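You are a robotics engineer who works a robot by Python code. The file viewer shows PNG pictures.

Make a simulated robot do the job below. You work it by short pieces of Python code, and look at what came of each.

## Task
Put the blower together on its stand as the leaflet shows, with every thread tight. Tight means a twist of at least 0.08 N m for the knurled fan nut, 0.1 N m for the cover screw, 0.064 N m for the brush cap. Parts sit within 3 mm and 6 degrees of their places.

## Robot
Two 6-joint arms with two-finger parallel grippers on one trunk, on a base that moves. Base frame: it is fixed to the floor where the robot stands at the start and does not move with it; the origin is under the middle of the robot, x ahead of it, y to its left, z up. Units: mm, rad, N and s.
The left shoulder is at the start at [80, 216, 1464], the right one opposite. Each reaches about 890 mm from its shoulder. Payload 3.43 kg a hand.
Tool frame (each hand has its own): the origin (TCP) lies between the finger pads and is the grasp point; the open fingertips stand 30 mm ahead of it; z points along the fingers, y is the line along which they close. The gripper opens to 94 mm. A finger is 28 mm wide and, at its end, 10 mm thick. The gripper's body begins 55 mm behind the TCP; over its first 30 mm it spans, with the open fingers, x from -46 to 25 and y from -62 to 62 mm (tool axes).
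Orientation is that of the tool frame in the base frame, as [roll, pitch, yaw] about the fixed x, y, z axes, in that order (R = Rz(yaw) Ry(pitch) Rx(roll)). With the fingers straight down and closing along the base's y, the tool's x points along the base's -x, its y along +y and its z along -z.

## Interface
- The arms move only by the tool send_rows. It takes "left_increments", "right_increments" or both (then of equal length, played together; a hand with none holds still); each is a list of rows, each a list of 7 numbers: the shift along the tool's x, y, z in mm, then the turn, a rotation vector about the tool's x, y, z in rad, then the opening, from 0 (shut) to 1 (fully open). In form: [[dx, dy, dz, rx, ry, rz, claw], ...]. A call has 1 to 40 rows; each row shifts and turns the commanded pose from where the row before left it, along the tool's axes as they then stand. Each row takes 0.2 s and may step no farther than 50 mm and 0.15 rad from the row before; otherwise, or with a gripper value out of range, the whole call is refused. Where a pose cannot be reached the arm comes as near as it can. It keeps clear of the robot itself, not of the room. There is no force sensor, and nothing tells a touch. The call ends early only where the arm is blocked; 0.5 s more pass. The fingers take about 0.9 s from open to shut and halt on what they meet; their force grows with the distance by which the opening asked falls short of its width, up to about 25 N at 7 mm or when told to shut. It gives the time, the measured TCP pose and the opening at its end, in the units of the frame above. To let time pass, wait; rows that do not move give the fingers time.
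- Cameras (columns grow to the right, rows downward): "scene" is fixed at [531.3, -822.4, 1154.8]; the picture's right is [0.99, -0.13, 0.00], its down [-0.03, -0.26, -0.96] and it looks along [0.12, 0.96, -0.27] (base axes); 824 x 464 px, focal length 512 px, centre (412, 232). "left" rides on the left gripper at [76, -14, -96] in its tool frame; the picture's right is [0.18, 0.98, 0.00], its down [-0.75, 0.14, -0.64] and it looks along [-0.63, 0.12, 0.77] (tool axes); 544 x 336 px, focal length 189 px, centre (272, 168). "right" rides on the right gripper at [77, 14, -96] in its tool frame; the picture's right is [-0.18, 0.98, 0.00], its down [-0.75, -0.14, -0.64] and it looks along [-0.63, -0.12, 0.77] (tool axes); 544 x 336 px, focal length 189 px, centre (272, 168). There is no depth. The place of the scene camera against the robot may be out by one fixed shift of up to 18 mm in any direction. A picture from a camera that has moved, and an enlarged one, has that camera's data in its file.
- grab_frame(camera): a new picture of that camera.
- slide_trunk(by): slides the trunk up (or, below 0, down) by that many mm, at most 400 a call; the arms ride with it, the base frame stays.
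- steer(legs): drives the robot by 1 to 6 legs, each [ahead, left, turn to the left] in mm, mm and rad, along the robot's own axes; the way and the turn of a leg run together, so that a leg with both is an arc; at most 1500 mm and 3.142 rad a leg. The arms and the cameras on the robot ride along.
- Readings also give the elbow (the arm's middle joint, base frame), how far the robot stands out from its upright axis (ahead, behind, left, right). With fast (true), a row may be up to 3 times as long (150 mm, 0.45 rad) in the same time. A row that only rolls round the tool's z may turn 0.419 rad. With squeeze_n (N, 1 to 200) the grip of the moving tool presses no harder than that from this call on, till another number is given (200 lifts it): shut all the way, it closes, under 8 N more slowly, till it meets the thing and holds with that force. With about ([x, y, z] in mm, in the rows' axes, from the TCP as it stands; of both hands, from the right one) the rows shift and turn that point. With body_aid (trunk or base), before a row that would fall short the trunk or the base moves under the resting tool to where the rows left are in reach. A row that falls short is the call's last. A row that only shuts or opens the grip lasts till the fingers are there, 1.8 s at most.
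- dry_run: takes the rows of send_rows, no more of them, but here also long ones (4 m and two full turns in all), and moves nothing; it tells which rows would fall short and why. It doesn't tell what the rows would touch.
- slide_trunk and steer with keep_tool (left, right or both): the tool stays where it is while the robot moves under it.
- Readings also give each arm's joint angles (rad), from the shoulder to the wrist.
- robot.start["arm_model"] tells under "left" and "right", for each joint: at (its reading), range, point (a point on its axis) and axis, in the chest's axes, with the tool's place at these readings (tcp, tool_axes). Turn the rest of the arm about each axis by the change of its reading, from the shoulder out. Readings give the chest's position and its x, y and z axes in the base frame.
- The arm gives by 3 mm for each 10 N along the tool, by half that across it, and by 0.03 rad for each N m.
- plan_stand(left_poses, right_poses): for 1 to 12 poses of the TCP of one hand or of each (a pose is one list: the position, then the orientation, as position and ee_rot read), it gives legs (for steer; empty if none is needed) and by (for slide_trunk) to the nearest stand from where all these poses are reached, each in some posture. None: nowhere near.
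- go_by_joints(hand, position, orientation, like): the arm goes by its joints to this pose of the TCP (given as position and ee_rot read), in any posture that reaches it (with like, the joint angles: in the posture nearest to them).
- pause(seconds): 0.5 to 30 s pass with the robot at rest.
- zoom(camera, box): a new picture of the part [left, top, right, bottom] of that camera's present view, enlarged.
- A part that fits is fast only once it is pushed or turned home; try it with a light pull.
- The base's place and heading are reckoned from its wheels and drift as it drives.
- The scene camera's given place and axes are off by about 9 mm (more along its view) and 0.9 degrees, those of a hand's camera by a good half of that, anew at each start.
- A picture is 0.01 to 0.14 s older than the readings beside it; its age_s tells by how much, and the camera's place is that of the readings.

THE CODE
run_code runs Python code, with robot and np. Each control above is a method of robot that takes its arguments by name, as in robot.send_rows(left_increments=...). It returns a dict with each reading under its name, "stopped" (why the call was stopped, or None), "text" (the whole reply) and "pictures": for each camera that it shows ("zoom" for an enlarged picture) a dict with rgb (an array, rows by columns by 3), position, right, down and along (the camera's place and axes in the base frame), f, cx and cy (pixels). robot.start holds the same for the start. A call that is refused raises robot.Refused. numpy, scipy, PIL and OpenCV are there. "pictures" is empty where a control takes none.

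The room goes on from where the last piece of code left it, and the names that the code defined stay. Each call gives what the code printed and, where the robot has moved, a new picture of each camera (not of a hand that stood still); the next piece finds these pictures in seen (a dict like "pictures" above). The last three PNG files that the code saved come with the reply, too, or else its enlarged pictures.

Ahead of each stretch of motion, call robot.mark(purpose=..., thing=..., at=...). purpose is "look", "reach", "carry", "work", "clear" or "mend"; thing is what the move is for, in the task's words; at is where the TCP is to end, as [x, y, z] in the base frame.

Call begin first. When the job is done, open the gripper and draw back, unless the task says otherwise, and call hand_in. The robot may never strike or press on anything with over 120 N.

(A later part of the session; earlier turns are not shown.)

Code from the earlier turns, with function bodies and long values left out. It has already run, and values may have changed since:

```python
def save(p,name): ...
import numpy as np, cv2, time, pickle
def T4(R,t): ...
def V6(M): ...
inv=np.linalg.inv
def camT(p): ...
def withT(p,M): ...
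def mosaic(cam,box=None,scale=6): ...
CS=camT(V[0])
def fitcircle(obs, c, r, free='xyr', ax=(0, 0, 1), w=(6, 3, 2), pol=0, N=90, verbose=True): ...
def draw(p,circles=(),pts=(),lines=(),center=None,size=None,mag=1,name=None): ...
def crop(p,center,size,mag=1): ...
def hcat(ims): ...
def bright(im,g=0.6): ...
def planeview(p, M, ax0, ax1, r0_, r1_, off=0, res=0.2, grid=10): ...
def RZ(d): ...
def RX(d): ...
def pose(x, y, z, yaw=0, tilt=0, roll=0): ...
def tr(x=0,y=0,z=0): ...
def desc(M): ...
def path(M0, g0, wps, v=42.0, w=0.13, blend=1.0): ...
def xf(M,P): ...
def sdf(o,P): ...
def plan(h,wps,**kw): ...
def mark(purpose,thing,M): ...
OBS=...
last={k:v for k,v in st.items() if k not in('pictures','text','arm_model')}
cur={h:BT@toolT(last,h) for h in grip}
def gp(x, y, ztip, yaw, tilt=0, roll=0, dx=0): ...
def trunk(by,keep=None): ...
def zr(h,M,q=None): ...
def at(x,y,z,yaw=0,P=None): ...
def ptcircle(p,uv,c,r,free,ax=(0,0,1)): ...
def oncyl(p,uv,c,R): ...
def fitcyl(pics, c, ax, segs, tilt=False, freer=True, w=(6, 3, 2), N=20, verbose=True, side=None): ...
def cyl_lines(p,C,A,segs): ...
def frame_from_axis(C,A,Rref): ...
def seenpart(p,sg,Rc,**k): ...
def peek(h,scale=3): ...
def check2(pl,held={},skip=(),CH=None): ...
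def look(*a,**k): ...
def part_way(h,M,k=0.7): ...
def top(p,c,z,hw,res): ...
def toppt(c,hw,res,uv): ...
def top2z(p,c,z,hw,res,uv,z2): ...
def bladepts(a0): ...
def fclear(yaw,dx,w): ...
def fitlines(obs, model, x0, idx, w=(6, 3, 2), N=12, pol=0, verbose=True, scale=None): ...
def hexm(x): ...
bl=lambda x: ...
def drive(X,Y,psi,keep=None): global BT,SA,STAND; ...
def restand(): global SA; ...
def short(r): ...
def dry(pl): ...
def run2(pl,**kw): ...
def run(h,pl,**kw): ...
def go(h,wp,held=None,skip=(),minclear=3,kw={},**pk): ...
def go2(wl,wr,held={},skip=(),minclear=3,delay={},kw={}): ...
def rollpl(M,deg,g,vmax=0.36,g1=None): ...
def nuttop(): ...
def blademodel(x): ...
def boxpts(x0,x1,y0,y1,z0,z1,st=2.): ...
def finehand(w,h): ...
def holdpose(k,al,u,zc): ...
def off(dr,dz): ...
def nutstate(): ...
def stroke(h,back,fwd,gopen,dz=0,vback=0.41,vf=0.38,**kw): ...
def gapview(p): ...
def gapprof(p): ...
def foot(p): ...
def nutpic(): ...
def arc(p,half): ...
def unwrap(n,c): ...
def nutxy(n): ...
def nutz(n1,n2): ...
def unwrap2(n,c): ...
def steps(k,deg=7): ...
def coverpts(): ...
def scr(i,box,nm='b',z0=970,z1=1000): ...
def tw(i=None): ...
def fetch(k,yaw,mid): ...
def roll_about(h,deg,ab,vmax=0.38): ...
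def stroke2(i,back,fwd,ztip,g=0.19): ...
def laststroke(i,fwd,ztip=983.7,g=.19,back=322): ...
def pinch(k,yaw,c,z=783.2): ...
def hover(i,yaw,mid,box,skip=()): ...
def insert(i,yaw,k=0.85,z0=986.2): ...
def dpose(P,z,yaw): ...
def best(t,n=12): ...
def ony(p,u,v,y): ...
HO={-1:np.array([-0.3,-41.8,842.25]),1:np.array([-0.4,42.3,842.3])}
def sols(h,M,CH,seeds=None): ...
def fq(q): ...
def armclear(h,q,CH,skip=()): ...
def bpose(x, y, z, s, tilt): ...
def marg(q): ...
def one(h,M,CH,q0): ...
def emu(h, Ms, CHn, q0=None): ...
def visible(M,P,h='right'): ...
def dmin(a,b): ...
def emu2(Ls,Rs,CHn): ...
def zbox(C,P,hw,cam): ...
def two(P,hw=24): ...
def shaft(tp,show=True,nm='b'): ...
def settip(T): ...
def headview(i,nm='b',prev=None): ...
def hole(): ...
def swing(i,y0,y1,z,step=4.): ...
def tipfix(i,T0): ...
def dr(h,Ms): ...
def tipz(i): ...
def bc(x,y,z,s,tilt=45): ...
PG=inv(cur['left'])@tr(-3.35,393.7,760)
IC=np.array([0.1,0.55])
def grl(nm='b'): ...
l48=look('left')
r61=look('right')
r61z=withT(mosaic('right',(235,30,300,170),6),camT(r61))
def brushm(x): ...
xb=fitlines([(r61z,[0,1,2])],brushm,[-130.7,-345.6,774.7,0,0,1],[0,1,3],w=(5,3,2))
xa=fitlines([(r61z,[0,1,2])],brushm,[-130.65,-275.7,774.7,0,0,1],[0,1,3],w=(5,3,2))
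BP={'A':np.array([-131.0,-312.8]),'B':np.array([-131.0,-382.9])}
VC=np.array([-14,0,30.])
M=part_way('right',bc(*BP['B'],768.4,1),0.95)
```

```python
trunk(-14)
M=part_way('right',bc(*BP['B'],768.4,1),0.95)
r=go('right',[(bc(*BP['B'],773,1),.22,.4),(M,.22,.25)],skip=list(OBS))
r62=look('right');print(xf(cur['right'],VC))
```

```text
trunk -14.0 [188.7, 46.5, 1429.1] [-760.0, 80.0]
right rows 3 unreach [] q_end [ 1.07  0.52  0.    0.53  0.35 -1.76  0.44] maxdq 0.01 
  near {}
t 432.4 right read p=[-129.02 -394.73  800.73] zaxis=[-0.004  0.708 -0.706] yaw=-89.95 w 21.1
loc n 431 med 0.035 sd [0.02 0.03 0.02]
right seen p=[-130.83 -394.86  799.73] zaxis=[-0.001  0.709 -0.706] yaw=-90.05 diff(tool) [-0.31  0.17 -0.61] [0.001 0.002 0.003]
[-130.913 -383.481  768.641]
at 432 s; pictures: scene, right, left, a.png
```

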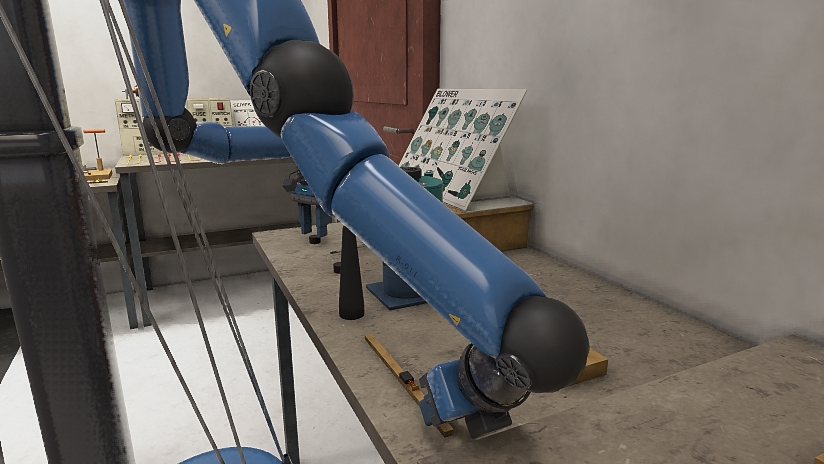

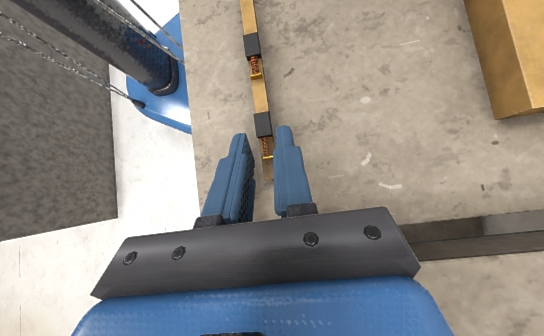

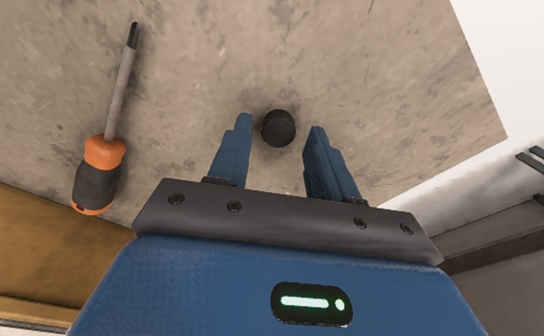

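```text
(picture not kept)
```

```python
r=run('right',[(cur['right'],0.)],squeeze_n=14)
r63,Tn=peek('right');print(xf(Tn,VC));r63z=withT(mosaic('right',(240,100,290,175),6),camT(r63))
xb=fitlines([(r63z,[0,1,2])],brushm,[-131,-345.5,774.7,0,0,1],[0,1,3],w=(5,3,2))
save(bright(draw(r63z,lines=brushm(xb),mag=2.2),.7),'b')
```

```text
t 433.4 right read p=[-129.46 -394.49  800.53] zaxis=[-0.004  0.708 -0.706] yaw=-89.95 w 9.3
loc n 442 med 0.031 sd [0.02 0.02 0.02]
right seen p=[-131.22 -394.66  799.55] zaxis=[-0.002  0.709 -0.706] yaw=-90.06 diff(tool) [ 0.02 -0.38  0.28] [0.    0.    0.001]
[-131.313 -383.271  768.461]
lines [-130.75 -345.33  774.7    -1.      0.      1.  ] n 33 med 0.25
at 433 s; pictures: scene, right, a.png, b.png
```

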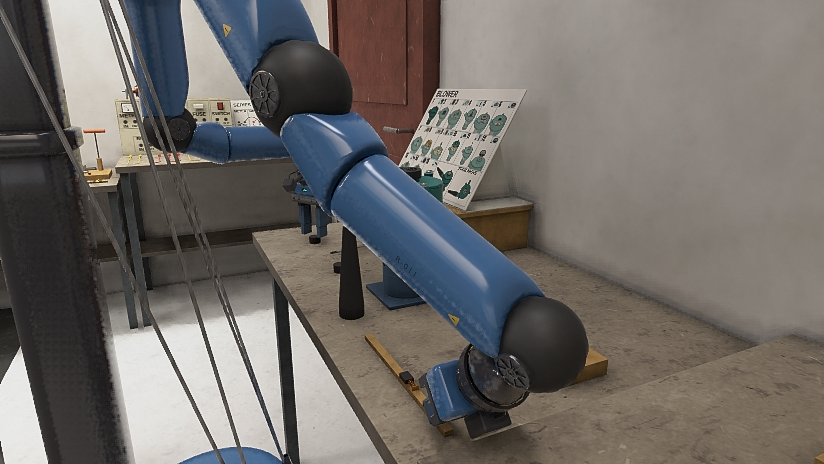

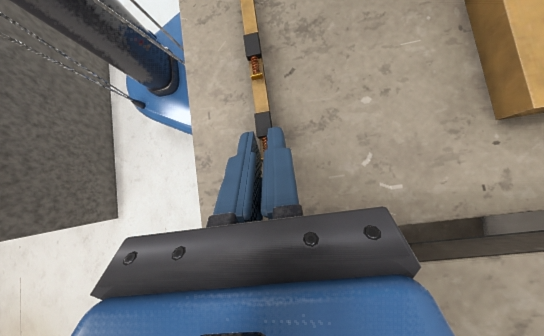

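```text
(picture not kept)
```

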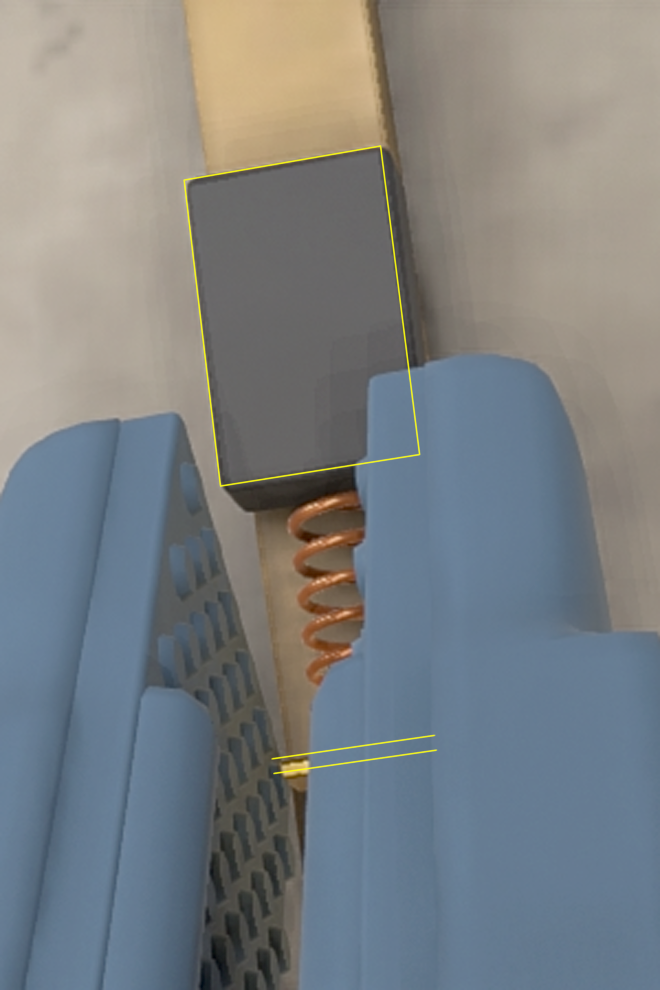

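```python
def bframe(Tn,xb): # frame at the plate centre, y towards the carbon
    return inv(Tn)@T4(RZ(xb[3]),xb[:3])@tr(0,-37.4,-3.5)
PB0=bframe(Tn,xb)
def bmod(Tn,P0):
    def model(x):
        F=Tn@P0@tr(x[2],x[3],0)@T4(RZ(x[0])@RX(x[1]),[0,0,0]);w=6.2
        P=lambda a,b,c=3.3: xf(F,np.array([a,37.4-b,c]))
        return [(P(-w,0),P(-w,19.5)),(P(w,0),P(w,11)),(P(-w,0),P(w,0)),(P(-w,19.5),P(2,19.5)),(P(-5,37.4,3.5),P(5,37.4,3.5))]
    return model
def brushin(Tn,p,P0,sel=[0,1,2],idx=[0,1],nm='b',box=(240,100,290,175)):
    pz=withT(mosaic('right',box,6),camT(p));m=bmod(Tn,P0)
    x=fitlines([(pz,sel)],m,[0,0,0,0],idx,w=(5,3,2))
    P=P0@tr(x[2],x[3],0)@T4(RZ(x[0])@RX(x[1]),[0,0,0])
    return P@tr(0,37.4,0),pz,m(x)
mark('carry','carbon brush',bc(0,-54,839.5,1))
r=go('right',[(tr(0,0,16)@cur['right'],0,.3)],skip=list(OBS))
r64=look('right');PBr,pz,L=brushin(cur['right'],r64,PB0);print(desc(cur['right']@PBr),last['right_grip_width'])
save(bright(draw(pz,lines=L,mag=2.2),.7),'b')
```

```text
right rows 4 unreach [] q_end [ 1.07  0.47  0.    0.69  0.36 -1.86  0.48] maxdq 0.08 
  near {}
t 434.7 right read p=[-130.38 -394.38  816.33] zaxis=[-0.004  0.708 -0.706] yaw=-89.95 w 9.3
loc n 469 med 0.034 sd [0.02 0.03 0.02]
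right seen p=[-130.96 -394.13  815.45] zaxis=[-0.002  0.708 -0.706] yaw=-90.06 diff(tool) [ 0.33 -0.12  0.72] [ 0.    -0.     0.001]
lines [ 0.11 -0.1   0.    0.  ] n 36 med 0.45
p=[-130.56 -344.81  787.02] zaxis=[0.    0.002 1.   ] yaw=-0.89 9.3
at 435 s; pictures: scene, right, a.png, b.png
```

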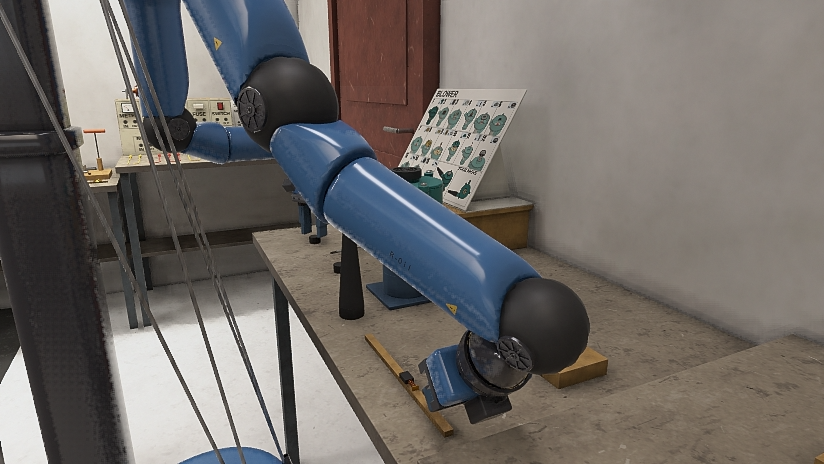

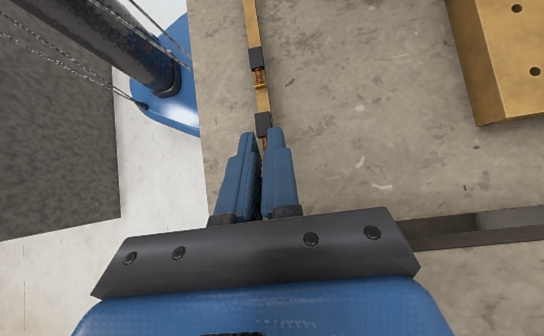

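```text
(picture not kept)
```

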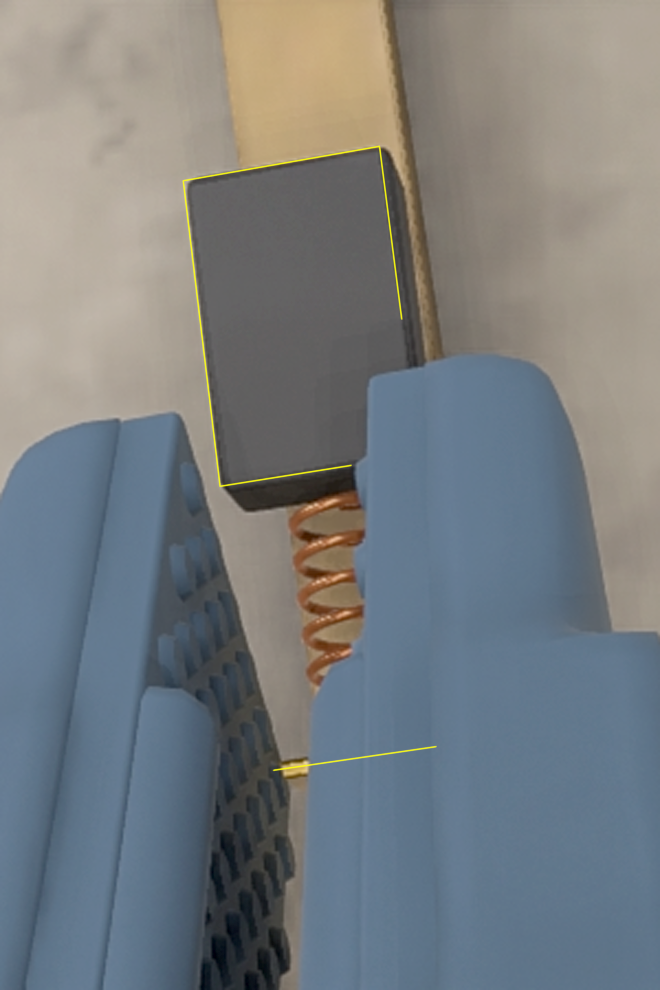

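```python
HY=-0.8;HO[-1]=np.array([-0.8,-41.8,842.25])
def hf(s,d,dx=0,dz=0,pitch=0):  # frame on the holder axis, d mm inside the face, y pointing inward
    return T4(RZ(HY+(0 if s==-1 else 180)),HO[s])@tr(dx,d,dz)@T4(RX(pitch),[0,0,0])
def bp(s,d,**k): return hf(s,d,**k)@inv(PBr)
hb=xf(PBr,np.array([[x,y,0,3.6] for x in (-3,3) for y in (-3.6,-10,-16,-25,-34)]))
def fine(h,M,w,skip=()):
    P=xf(M,finehand(w,h));return sorted([(round(float(sdf(o,P).min()),1),k) for k,o in OBS.items() if k not in skip])[:4]
for d in (-7,10,20,24): print(d,fine('right',bp(-1,d),9.3))
r=go('right',[(tr(-90,-290,815-842.25)@tr(0,41.8,0)@bp(-1,0),0),(bp(-1,-55),0),(bp(-1,-7),0,.5)],held=hb)
if r:
    r65=look('right');PBr,pz,L=brushin(cur['right'],r65,PB0,box=(235,75,295,175));print(desc(cur['right']@PBr))
    s65=withT(mosaic('scene',(392,240,445,285),6),CS)
    save(hcat([bright(draw(pz,[(HO[-1],11,(0,1,0))],lines=L,mag=1.7),.6),bright(draw(s65,[(HO[-1],11,(0,1,0))],lines=L,mag=3.5),.7)]),'b')
```

```text
-7 [(21.4, 'lug2'), (25.7, 'holders'), (31.0, 'tube'), (39.2, 'floor')]
10 [(9.3, 'lug2'), (9.9, 'holders'), (14.0, 'tube'), (27.2, 'floor')]
20 [(2.8, 'holders'), (3.2, 'lug2'), (4.1, 'tube'), (20.2, 'floor')]
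24 [(-0.1, 'lug2'), (0.1, 'tube'), (0.2, 'holders'), (17.4, 'floor')]
right rows 12 unreach [] q_end [ 0.32  0.07  0.    1.45  0.76 -1.76  1.31] maxdq 0.16 
  near {('hand', 'strip'): (19.1, 0), ('held', 'strip'): (17.4, 0), ('held', 'holders'): (6.8, 11), ('hand', 'lug2'): (17.9, 11), ('held', 'tube'): (12.7, 11), ('held', 'cup'): (19.7, 11)}
t 437.3 right read p=[ -0.87 -98.94 871.27] zaxis=[-0.001  0.708 -0.706] yaw=-89.98 w 9.3
loc n 417 med 0.028 sd [0.01 0.01 0.01]
right seen p=[ -0.62 -97.43 870.58] zaxis=[-0.002  0.709 -0.706] yaw=-89.92 diff(tool) [0.53 0.6  0.53] [-0.    -0.002 -0.002]
lines [-0.7   3.43  0.    0.  ] n 22 med 0.16
p=[  0.22 -48.18 844.46] zaxis=[-0.003 -0.06   0.998] yaw=-1.55
at 437 s; pictures: scene, right, a.png, b.png
```

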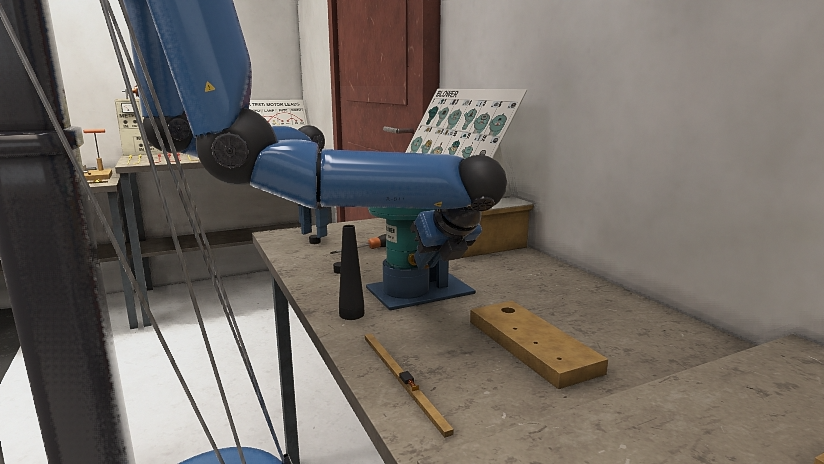

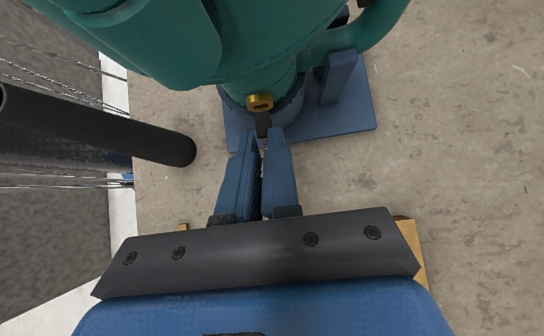

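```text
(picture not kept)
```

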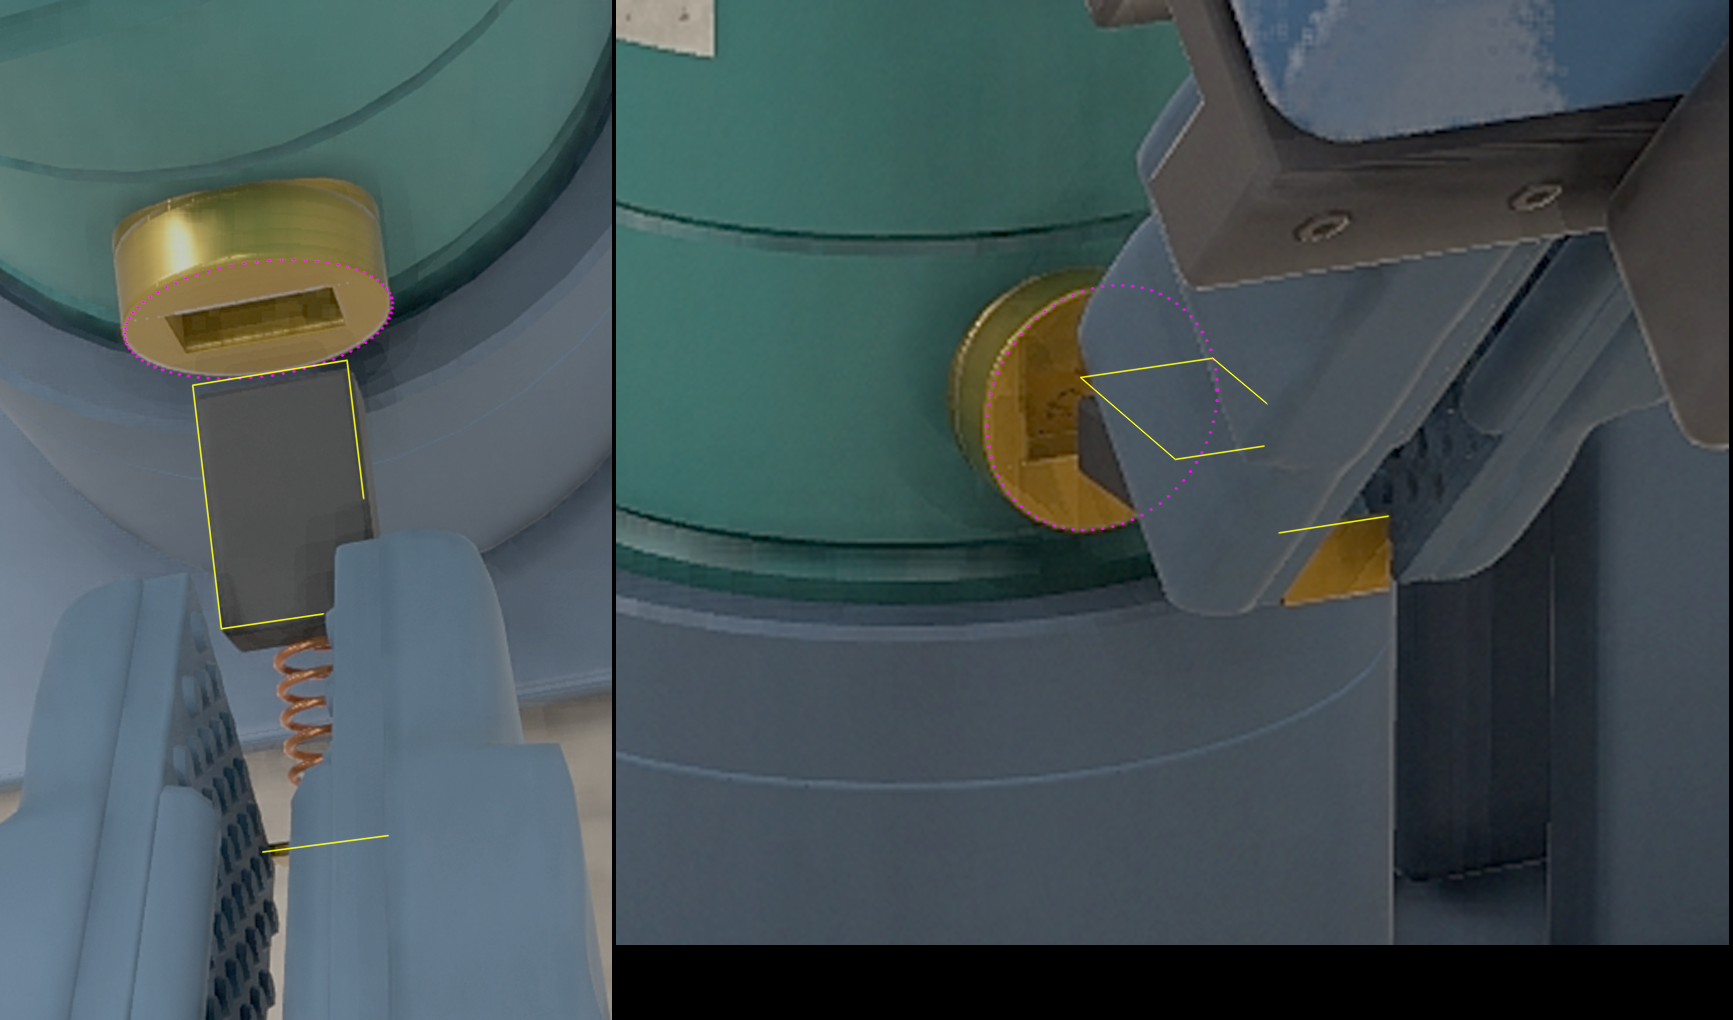

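```python
PBr=PB0@T4(RZ(.1)@RX(-.1),[0,0,0])@tr(0,37.4,0);print(desc(cur['right']@PBr))
def boxl(F,w,h,l):
    P=lambda a,b,c: xf(F,np.array([a,b,c],float))
    L=[(P(-w,0,h),P(w,0,h)),(P(-w,0,-h),P(w,0,-h)),(P(-w,0,h),P(-w,0,-h)),(P(w,0,h),P(w,0,-h))]
    if l: L+=[(P(a,0,c),P(a,-l,c)) for a in(-w,w) for c in (-h,h)]
    return L
def slotm(s):
    return lambda x: boxl(T4(RZ(HY+(0 if s==-1 else 180)),x[:3]),x[3],x[4],0)
xs=fitlines([(pz,None),(s65,[2])],slotm(-1),[*HO[-1],6.8,3.8],[0,1,3],w=(4,3,2))
xc=fitcircle([(pz,(170,370)),(s65,(60,230))],HO[-1],11,'xyz',ax=(np.sin(np.radians(.8)),1,0),w=(4,3,2))
Lb=boxl(cur['right']@PBr,6.25,3.5,19.5);Ls=slotm(-1)(xs)
save(hcat([bright(draw(pz,[(xc[:3],11,(0,1,0))],lines=Lb+Ls,center=HO[-1]+[0,-8,0],size=200,mag=4.5),.6),bright(draw(s65,[(xc[:3],11,(0,1,0))],lines=Lb+Ls,center=HO[-1]+[0,-4,0],size=100,mag=9),.6)]),'b')
```

```text
p=[ -0.3  -48.1  842.15] zaxis=[-0.001  0.002  1.   ] yaw=-0.76
lines [ -0.97 -41.6  842.25   6.87   3.8 ] n 49 med 0.11
circle [ -1.02 -41.51 842.13  11.  ] n 146 med 0.19
at 437 s; pictures: b.png
```

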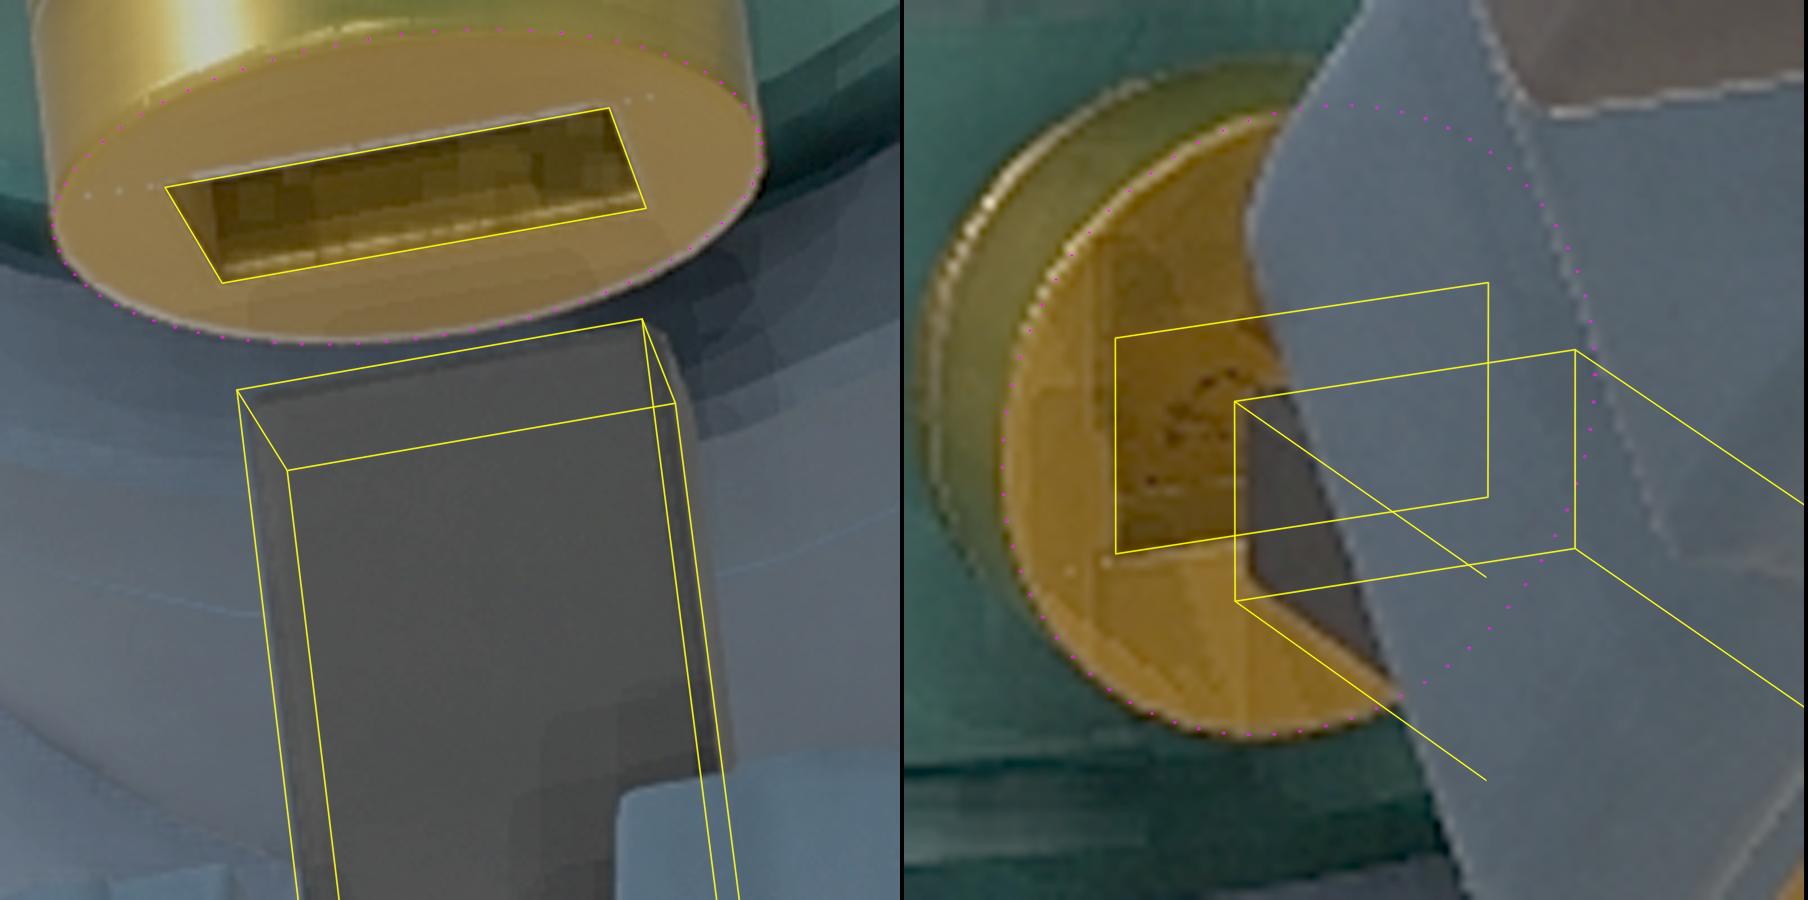

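```python
HO[-1]=np.array([-0.97,-41.6,842.15]);PBr=PBr@tr(.35,0,.42)
def bview(s,d,nm='b',scene=True,setcur=True):
    if setcur: p=look('right');Tn=cur['right']
    else: p,Tn=peek('right')
    pz=withT(mosaic('right',(235,85,295,175),6),camT(p));F=Tn@PBr;print('nose in slot frame',xf(inv(hf(s,0)),F[:3,3]).round(2),'rot',np.degrees(V6(inv(hf(s,0))@F)[3:]).round(2),'w',last['right_grip_width'])
    L=boxl(F,6.25,3.3,19.5)+slotm(s)([*HO[s],6.87,3.85])
    ims=[bright(draw(pz,lines=L,center=HO[s]+[0,s*10,0],size=(220,260),mag=3.4),.6)]
    if scene:
        sc=withT(mosaic('scene',(392,240,445,285),6),CS);ims+=[bright(draw(sc,lines=L,center=HO[s]+[0,-4,0],size=110,mag=8),.6)]
    save(hcat(ims),nm);return p,pz
M=part_way('right',bp(-1,-1.5),0.85)
r=run('right',path(cur['right'],0,[(M,0,.12)]))
o=bview(-1,-1.5)
```

```text
t 438.2 right read p=[ -3.15 -93.6  870.96] zaxis=[-0.003  0.709 -0.705] yaw=-89.81 w 9.3
loc n 384 med 0.03 sd [0.01 0.01 0.01]
right seen p=[ -1.93 -93.53 870.79] zaxis=[-0.002  0.709 -0.705] yaw=-89.92 diff(tool) [-0.22 -0.28 -1.26] [-0.001 -0.001 -0.002]
nose in slot frame [-0.25 -2.59  0.68] rot [-0.06 -0.1   0.04] w 9.3
at 438 s; pictures: scene, right, a.png, b.png
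```

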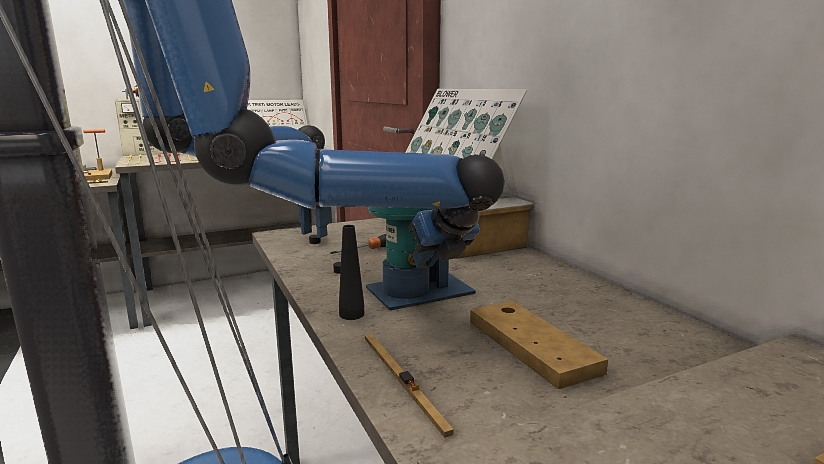

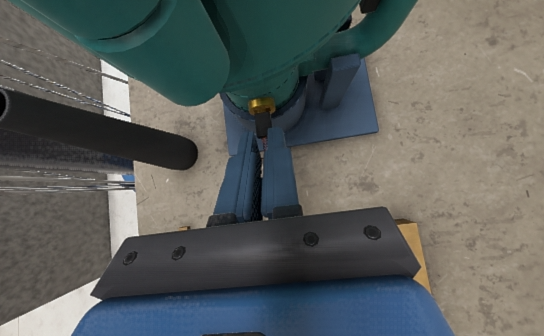

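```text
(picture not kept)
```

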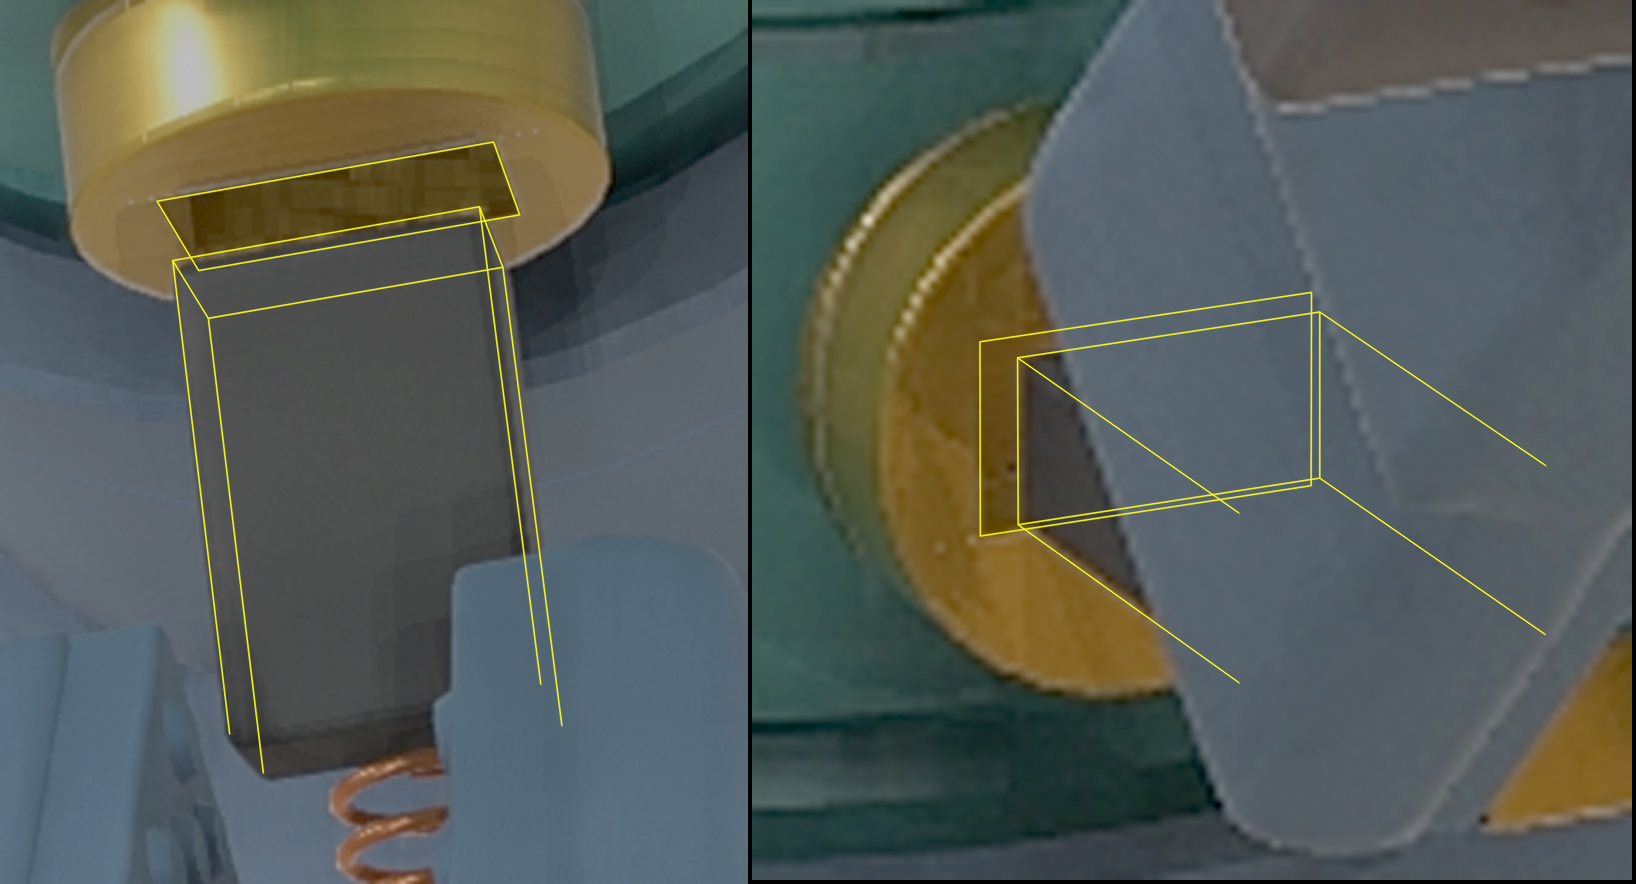

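```python
PBr=PBr@tr(.25,0,0)
M1=bp(-1,-1.8)
r=run('right',[(M1,0),(M1,0),(bp(-1,-.5),0),(bp(-1,1),0),(bp(-1,2),0)])
o=bview(-1,2,setcur=False)
```

```text
t 439.4 right read p=[ -1.23 -89.59 870.96] zaxis=[-0.002  0.708 -0.706] yaw=-89.94 w 9.3
loc n 358 med 0.028 sd [0.01 0.01 0.01]
right seen p=[ -2.12 -89.43 870.14] zaxis=[-0.002  0.709 -0.705] yaw=-89.96 diff(tool) [-0.26 -0.27 -0.38] [-0.001 -0.002 -0.001]
nose in slot frame [-0.21  1.5   0.01] rot [-0.09 -0.1  -0.  ] w 9.3
at 439 s; pictures: scene, right, a.png, b.png
```

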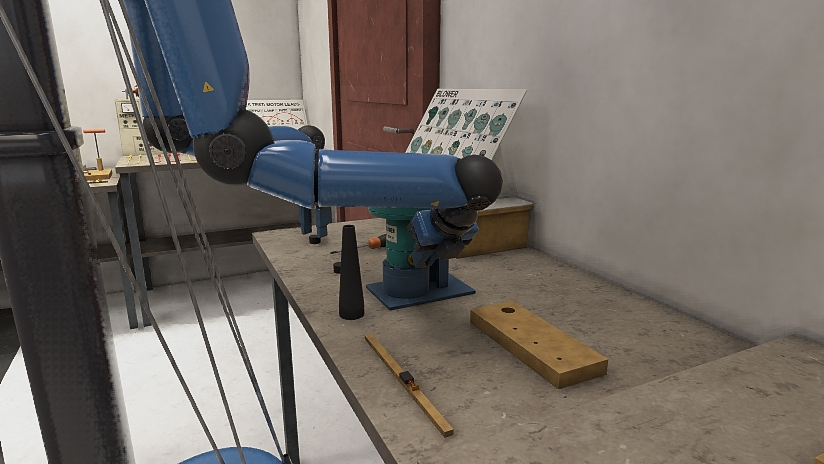

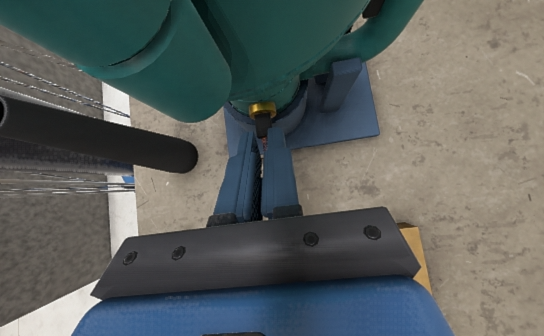

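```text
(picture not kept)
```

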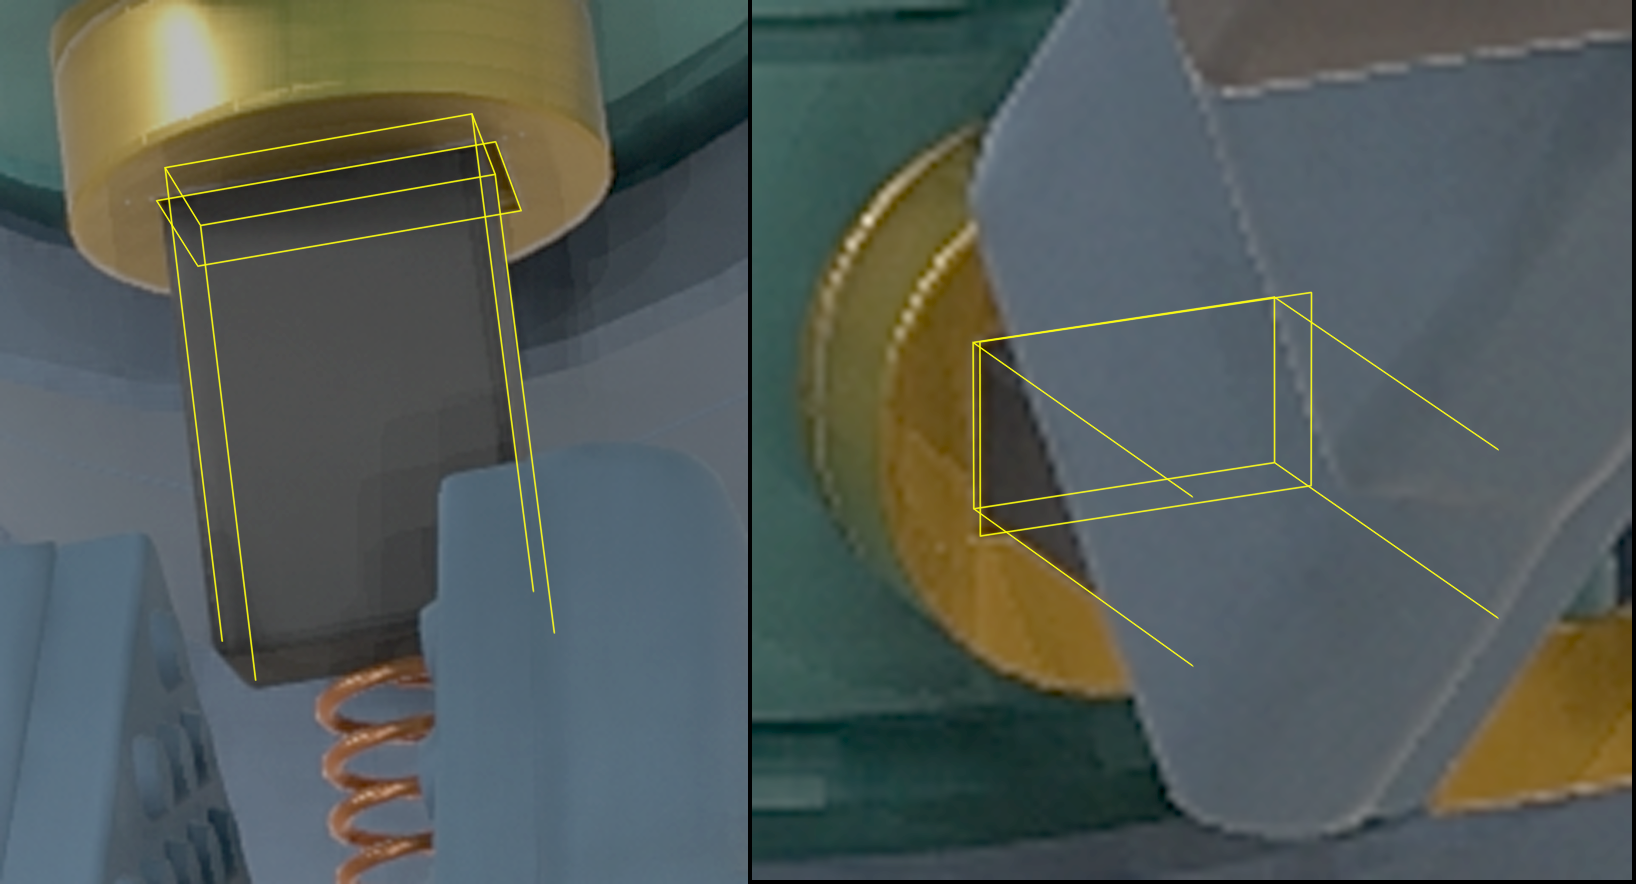

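```python
r=go('right',[(bp(-1,19.5,dx=.3),0,.14)],skip=list(OBS))
o=bview(-1,19.5,setcur=False)
```

```text
right rows 5 unreach [] q_end [ 0.25  0.05  0.    1.47  0.77 -1.71  1.36] maxdq 0.02 
  near {}
t 440.6 right read p=[ -1.24 -73.21 870.34] zaxis=[-0.002  0.708 -0.706] yaw=-89.94 w 9.3
loc n 275 med 0.028 sd [0.02 0.02 0.03]
right seen p=[ -1.87 -71.86 869.9 ] zaxis=[-0.001  0.709 -0.705] yaw=-89.98 diff(tool) [-0.38 -0.55 -0.16] [-0.002 -0.002 -0.001]
nose in slot frame [-0.18 19.07 -0.24] rot [-0.1  -0.1  -0.02] w 9.3
at 441 s; pictures: scene, right, a.png, b.png
```

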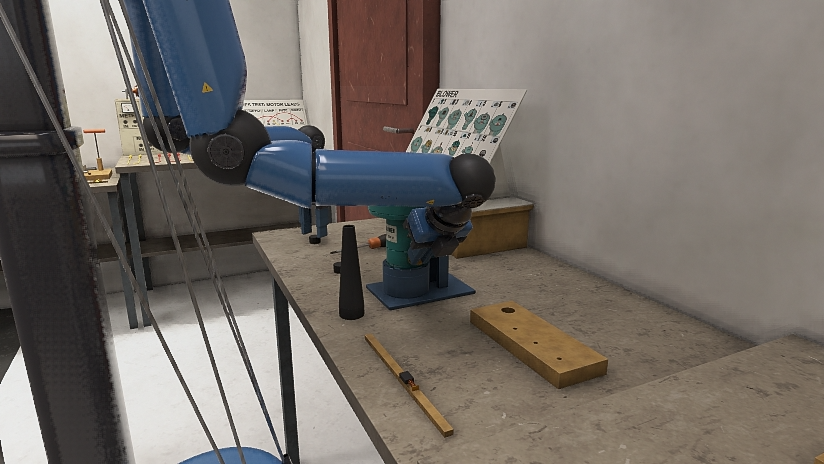

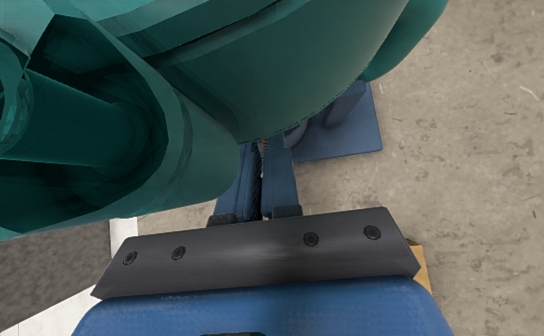

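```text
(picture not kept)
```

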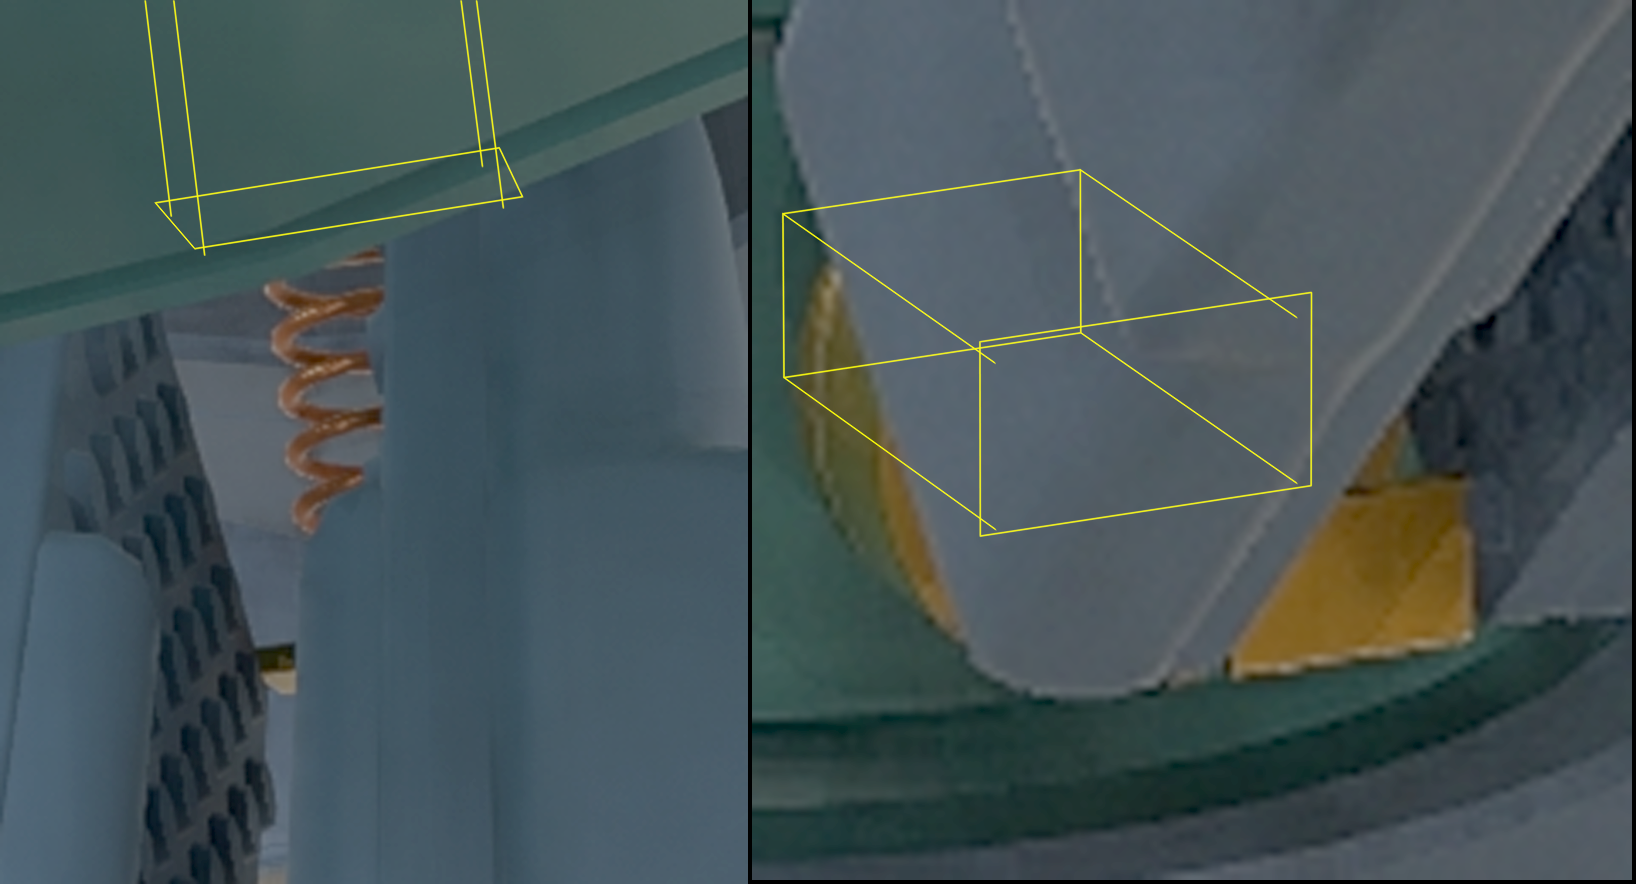

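```python
def pushp(s,dface,tilt=45):  # upper fingertip edge on the holder axis, dface mm outside the face
    P=xf(hf(s,-dface),np.zeros(3));return pose(*P,90*s*-1+HY,tilt,180)@tr(-14,0,-30)
r=run('right',[(cur['right'],.19)])
mark('work','carbon brush',pushp(-1,6))
print(fine('right',pushp(-1,3),0))
M1=pushp(-1,24)
pl=plan('right',[(tr(0,-10,-3)@cur['right'],.19,.5),(M1,.19,.4)])+[(M1,0.)]
r=run('right',pl)
def pview(s,nm='b',scene=True,setcur=True):
    if setcur: p=look('right');Tn=cur['right']
    else: p,Tn=peek('right')
    print('corner in slot frame',xf(inv(hf(s,0)),xf(Tn,np.array([14,0,30.]))).round(2))
    pz=withT(mosaic('right',(235,65,295,150),6),camT(p))
    ims=[planeview(pz,hf(s,0),0,1,(-16,16),(8,-32),off=3.3,res=.05,grid=5)]
    if scene:
        sc=withT(mosaic('scene',(392,240,445,285),6),CS);ims+=[crop(sc,HO[s]+[0,-8,0],130,6.1)['rgb']]
    save(bright(hcat(ims),.6),nm);return p,pz
o=pview(-1)
```

```text
t 441.3 right read p=[ -0.89 -73.11 870.74] zaxis=[-0.006  0.71  -0.705] yaw=-90.05 w 18.2
[(-3.4, 'lug2'), (2.5, 'holders'), (8.5, 'tube'), (12.0, 'cover')]
t 443.5 right read p=[ -2.11 -96.26 853.37] zaxis=[ 0.011  0.709 -0.705] yaw=-90.69 w 0.3
loc n 423 med 0.034 sd [0.01 0.02 0.01]
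right seen p=[ -2.6  -96.42 852.7 ] zaxis=[ 0.011  0.709 -0.705] yaw=-90.75 diff(tool) [-0.34 -0.87  0.74] [-0.002  0.003 -0.003]
corner in slot frame [ -0.86 -23.69  -0.67]
at 443 s; pictures: scene, right, a.png, b.png
```

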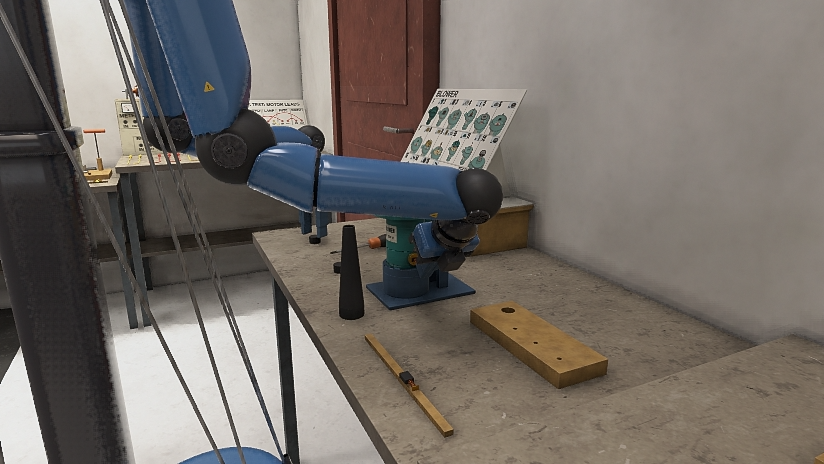

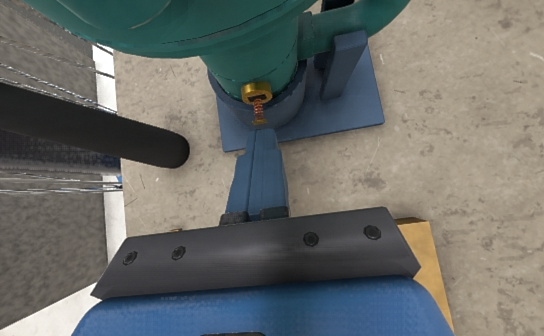

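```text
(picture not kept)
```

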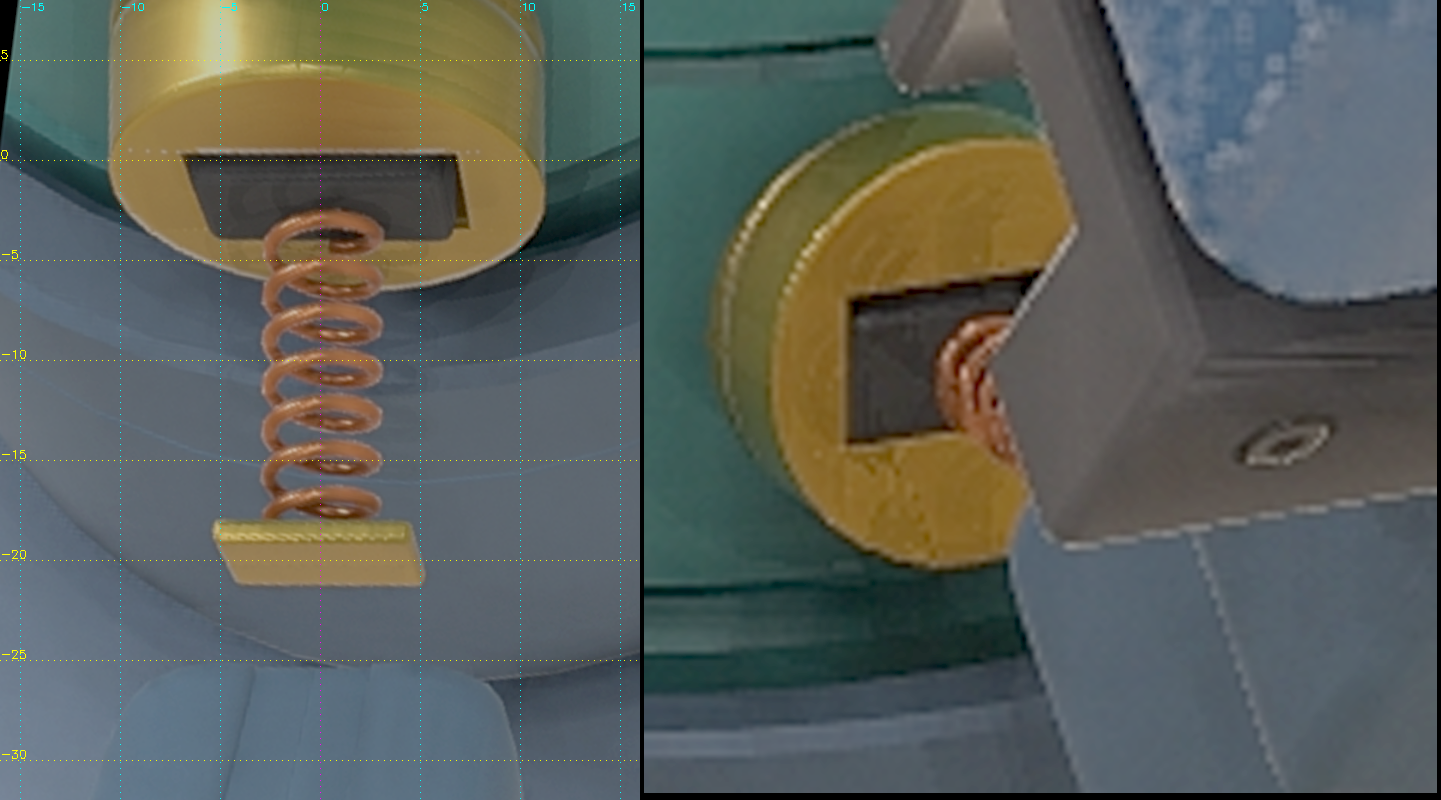

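```python
print(fine('right',pushp(-1,3,55),0),fine('right',pushp(-1,7,55),0))
r=go('right',[(pushp(-1,21,55),0,.6),(pushp(-1,7,55),0,.14)],skip=list(OBS))
o=pview(-1,setcur=False)
```

```text
[(2.5, 'holders'), (8.5, 'tube'), (11.5, 'lug2'), (12.9, 'cup')] [(6.5, 'holders'), (12.5, 'tube'), (15.5, 'lug2'), (16.2, 'cup')]
right rows 7 unreach [] q_end [ 0.34  0.1   0.    1.25  0.9  -1.7   1.2 ] maxdq 0.07 
  near {}
t 445.1 right read p=[ -0.85 -81.86 847.55] zaxis=[ 0.01   0.817 -0.577] yaw=-90.80 w 0.3
loc n 470 med 0.032 sd [0.01 0.01 0.01]
right seen p=[ -1.1  -81.09 847.95] zaxis=[ 0.009  0.817 -0.577] yaw=-90.73 diff(tool) [0.12 0.42 0.06] [ 0.003 -0.004  0.002]
corner in slot frame [ 0.36 -6.91 -0.08]
at 445 s; pictures: scene, right, a.png, b.png
```

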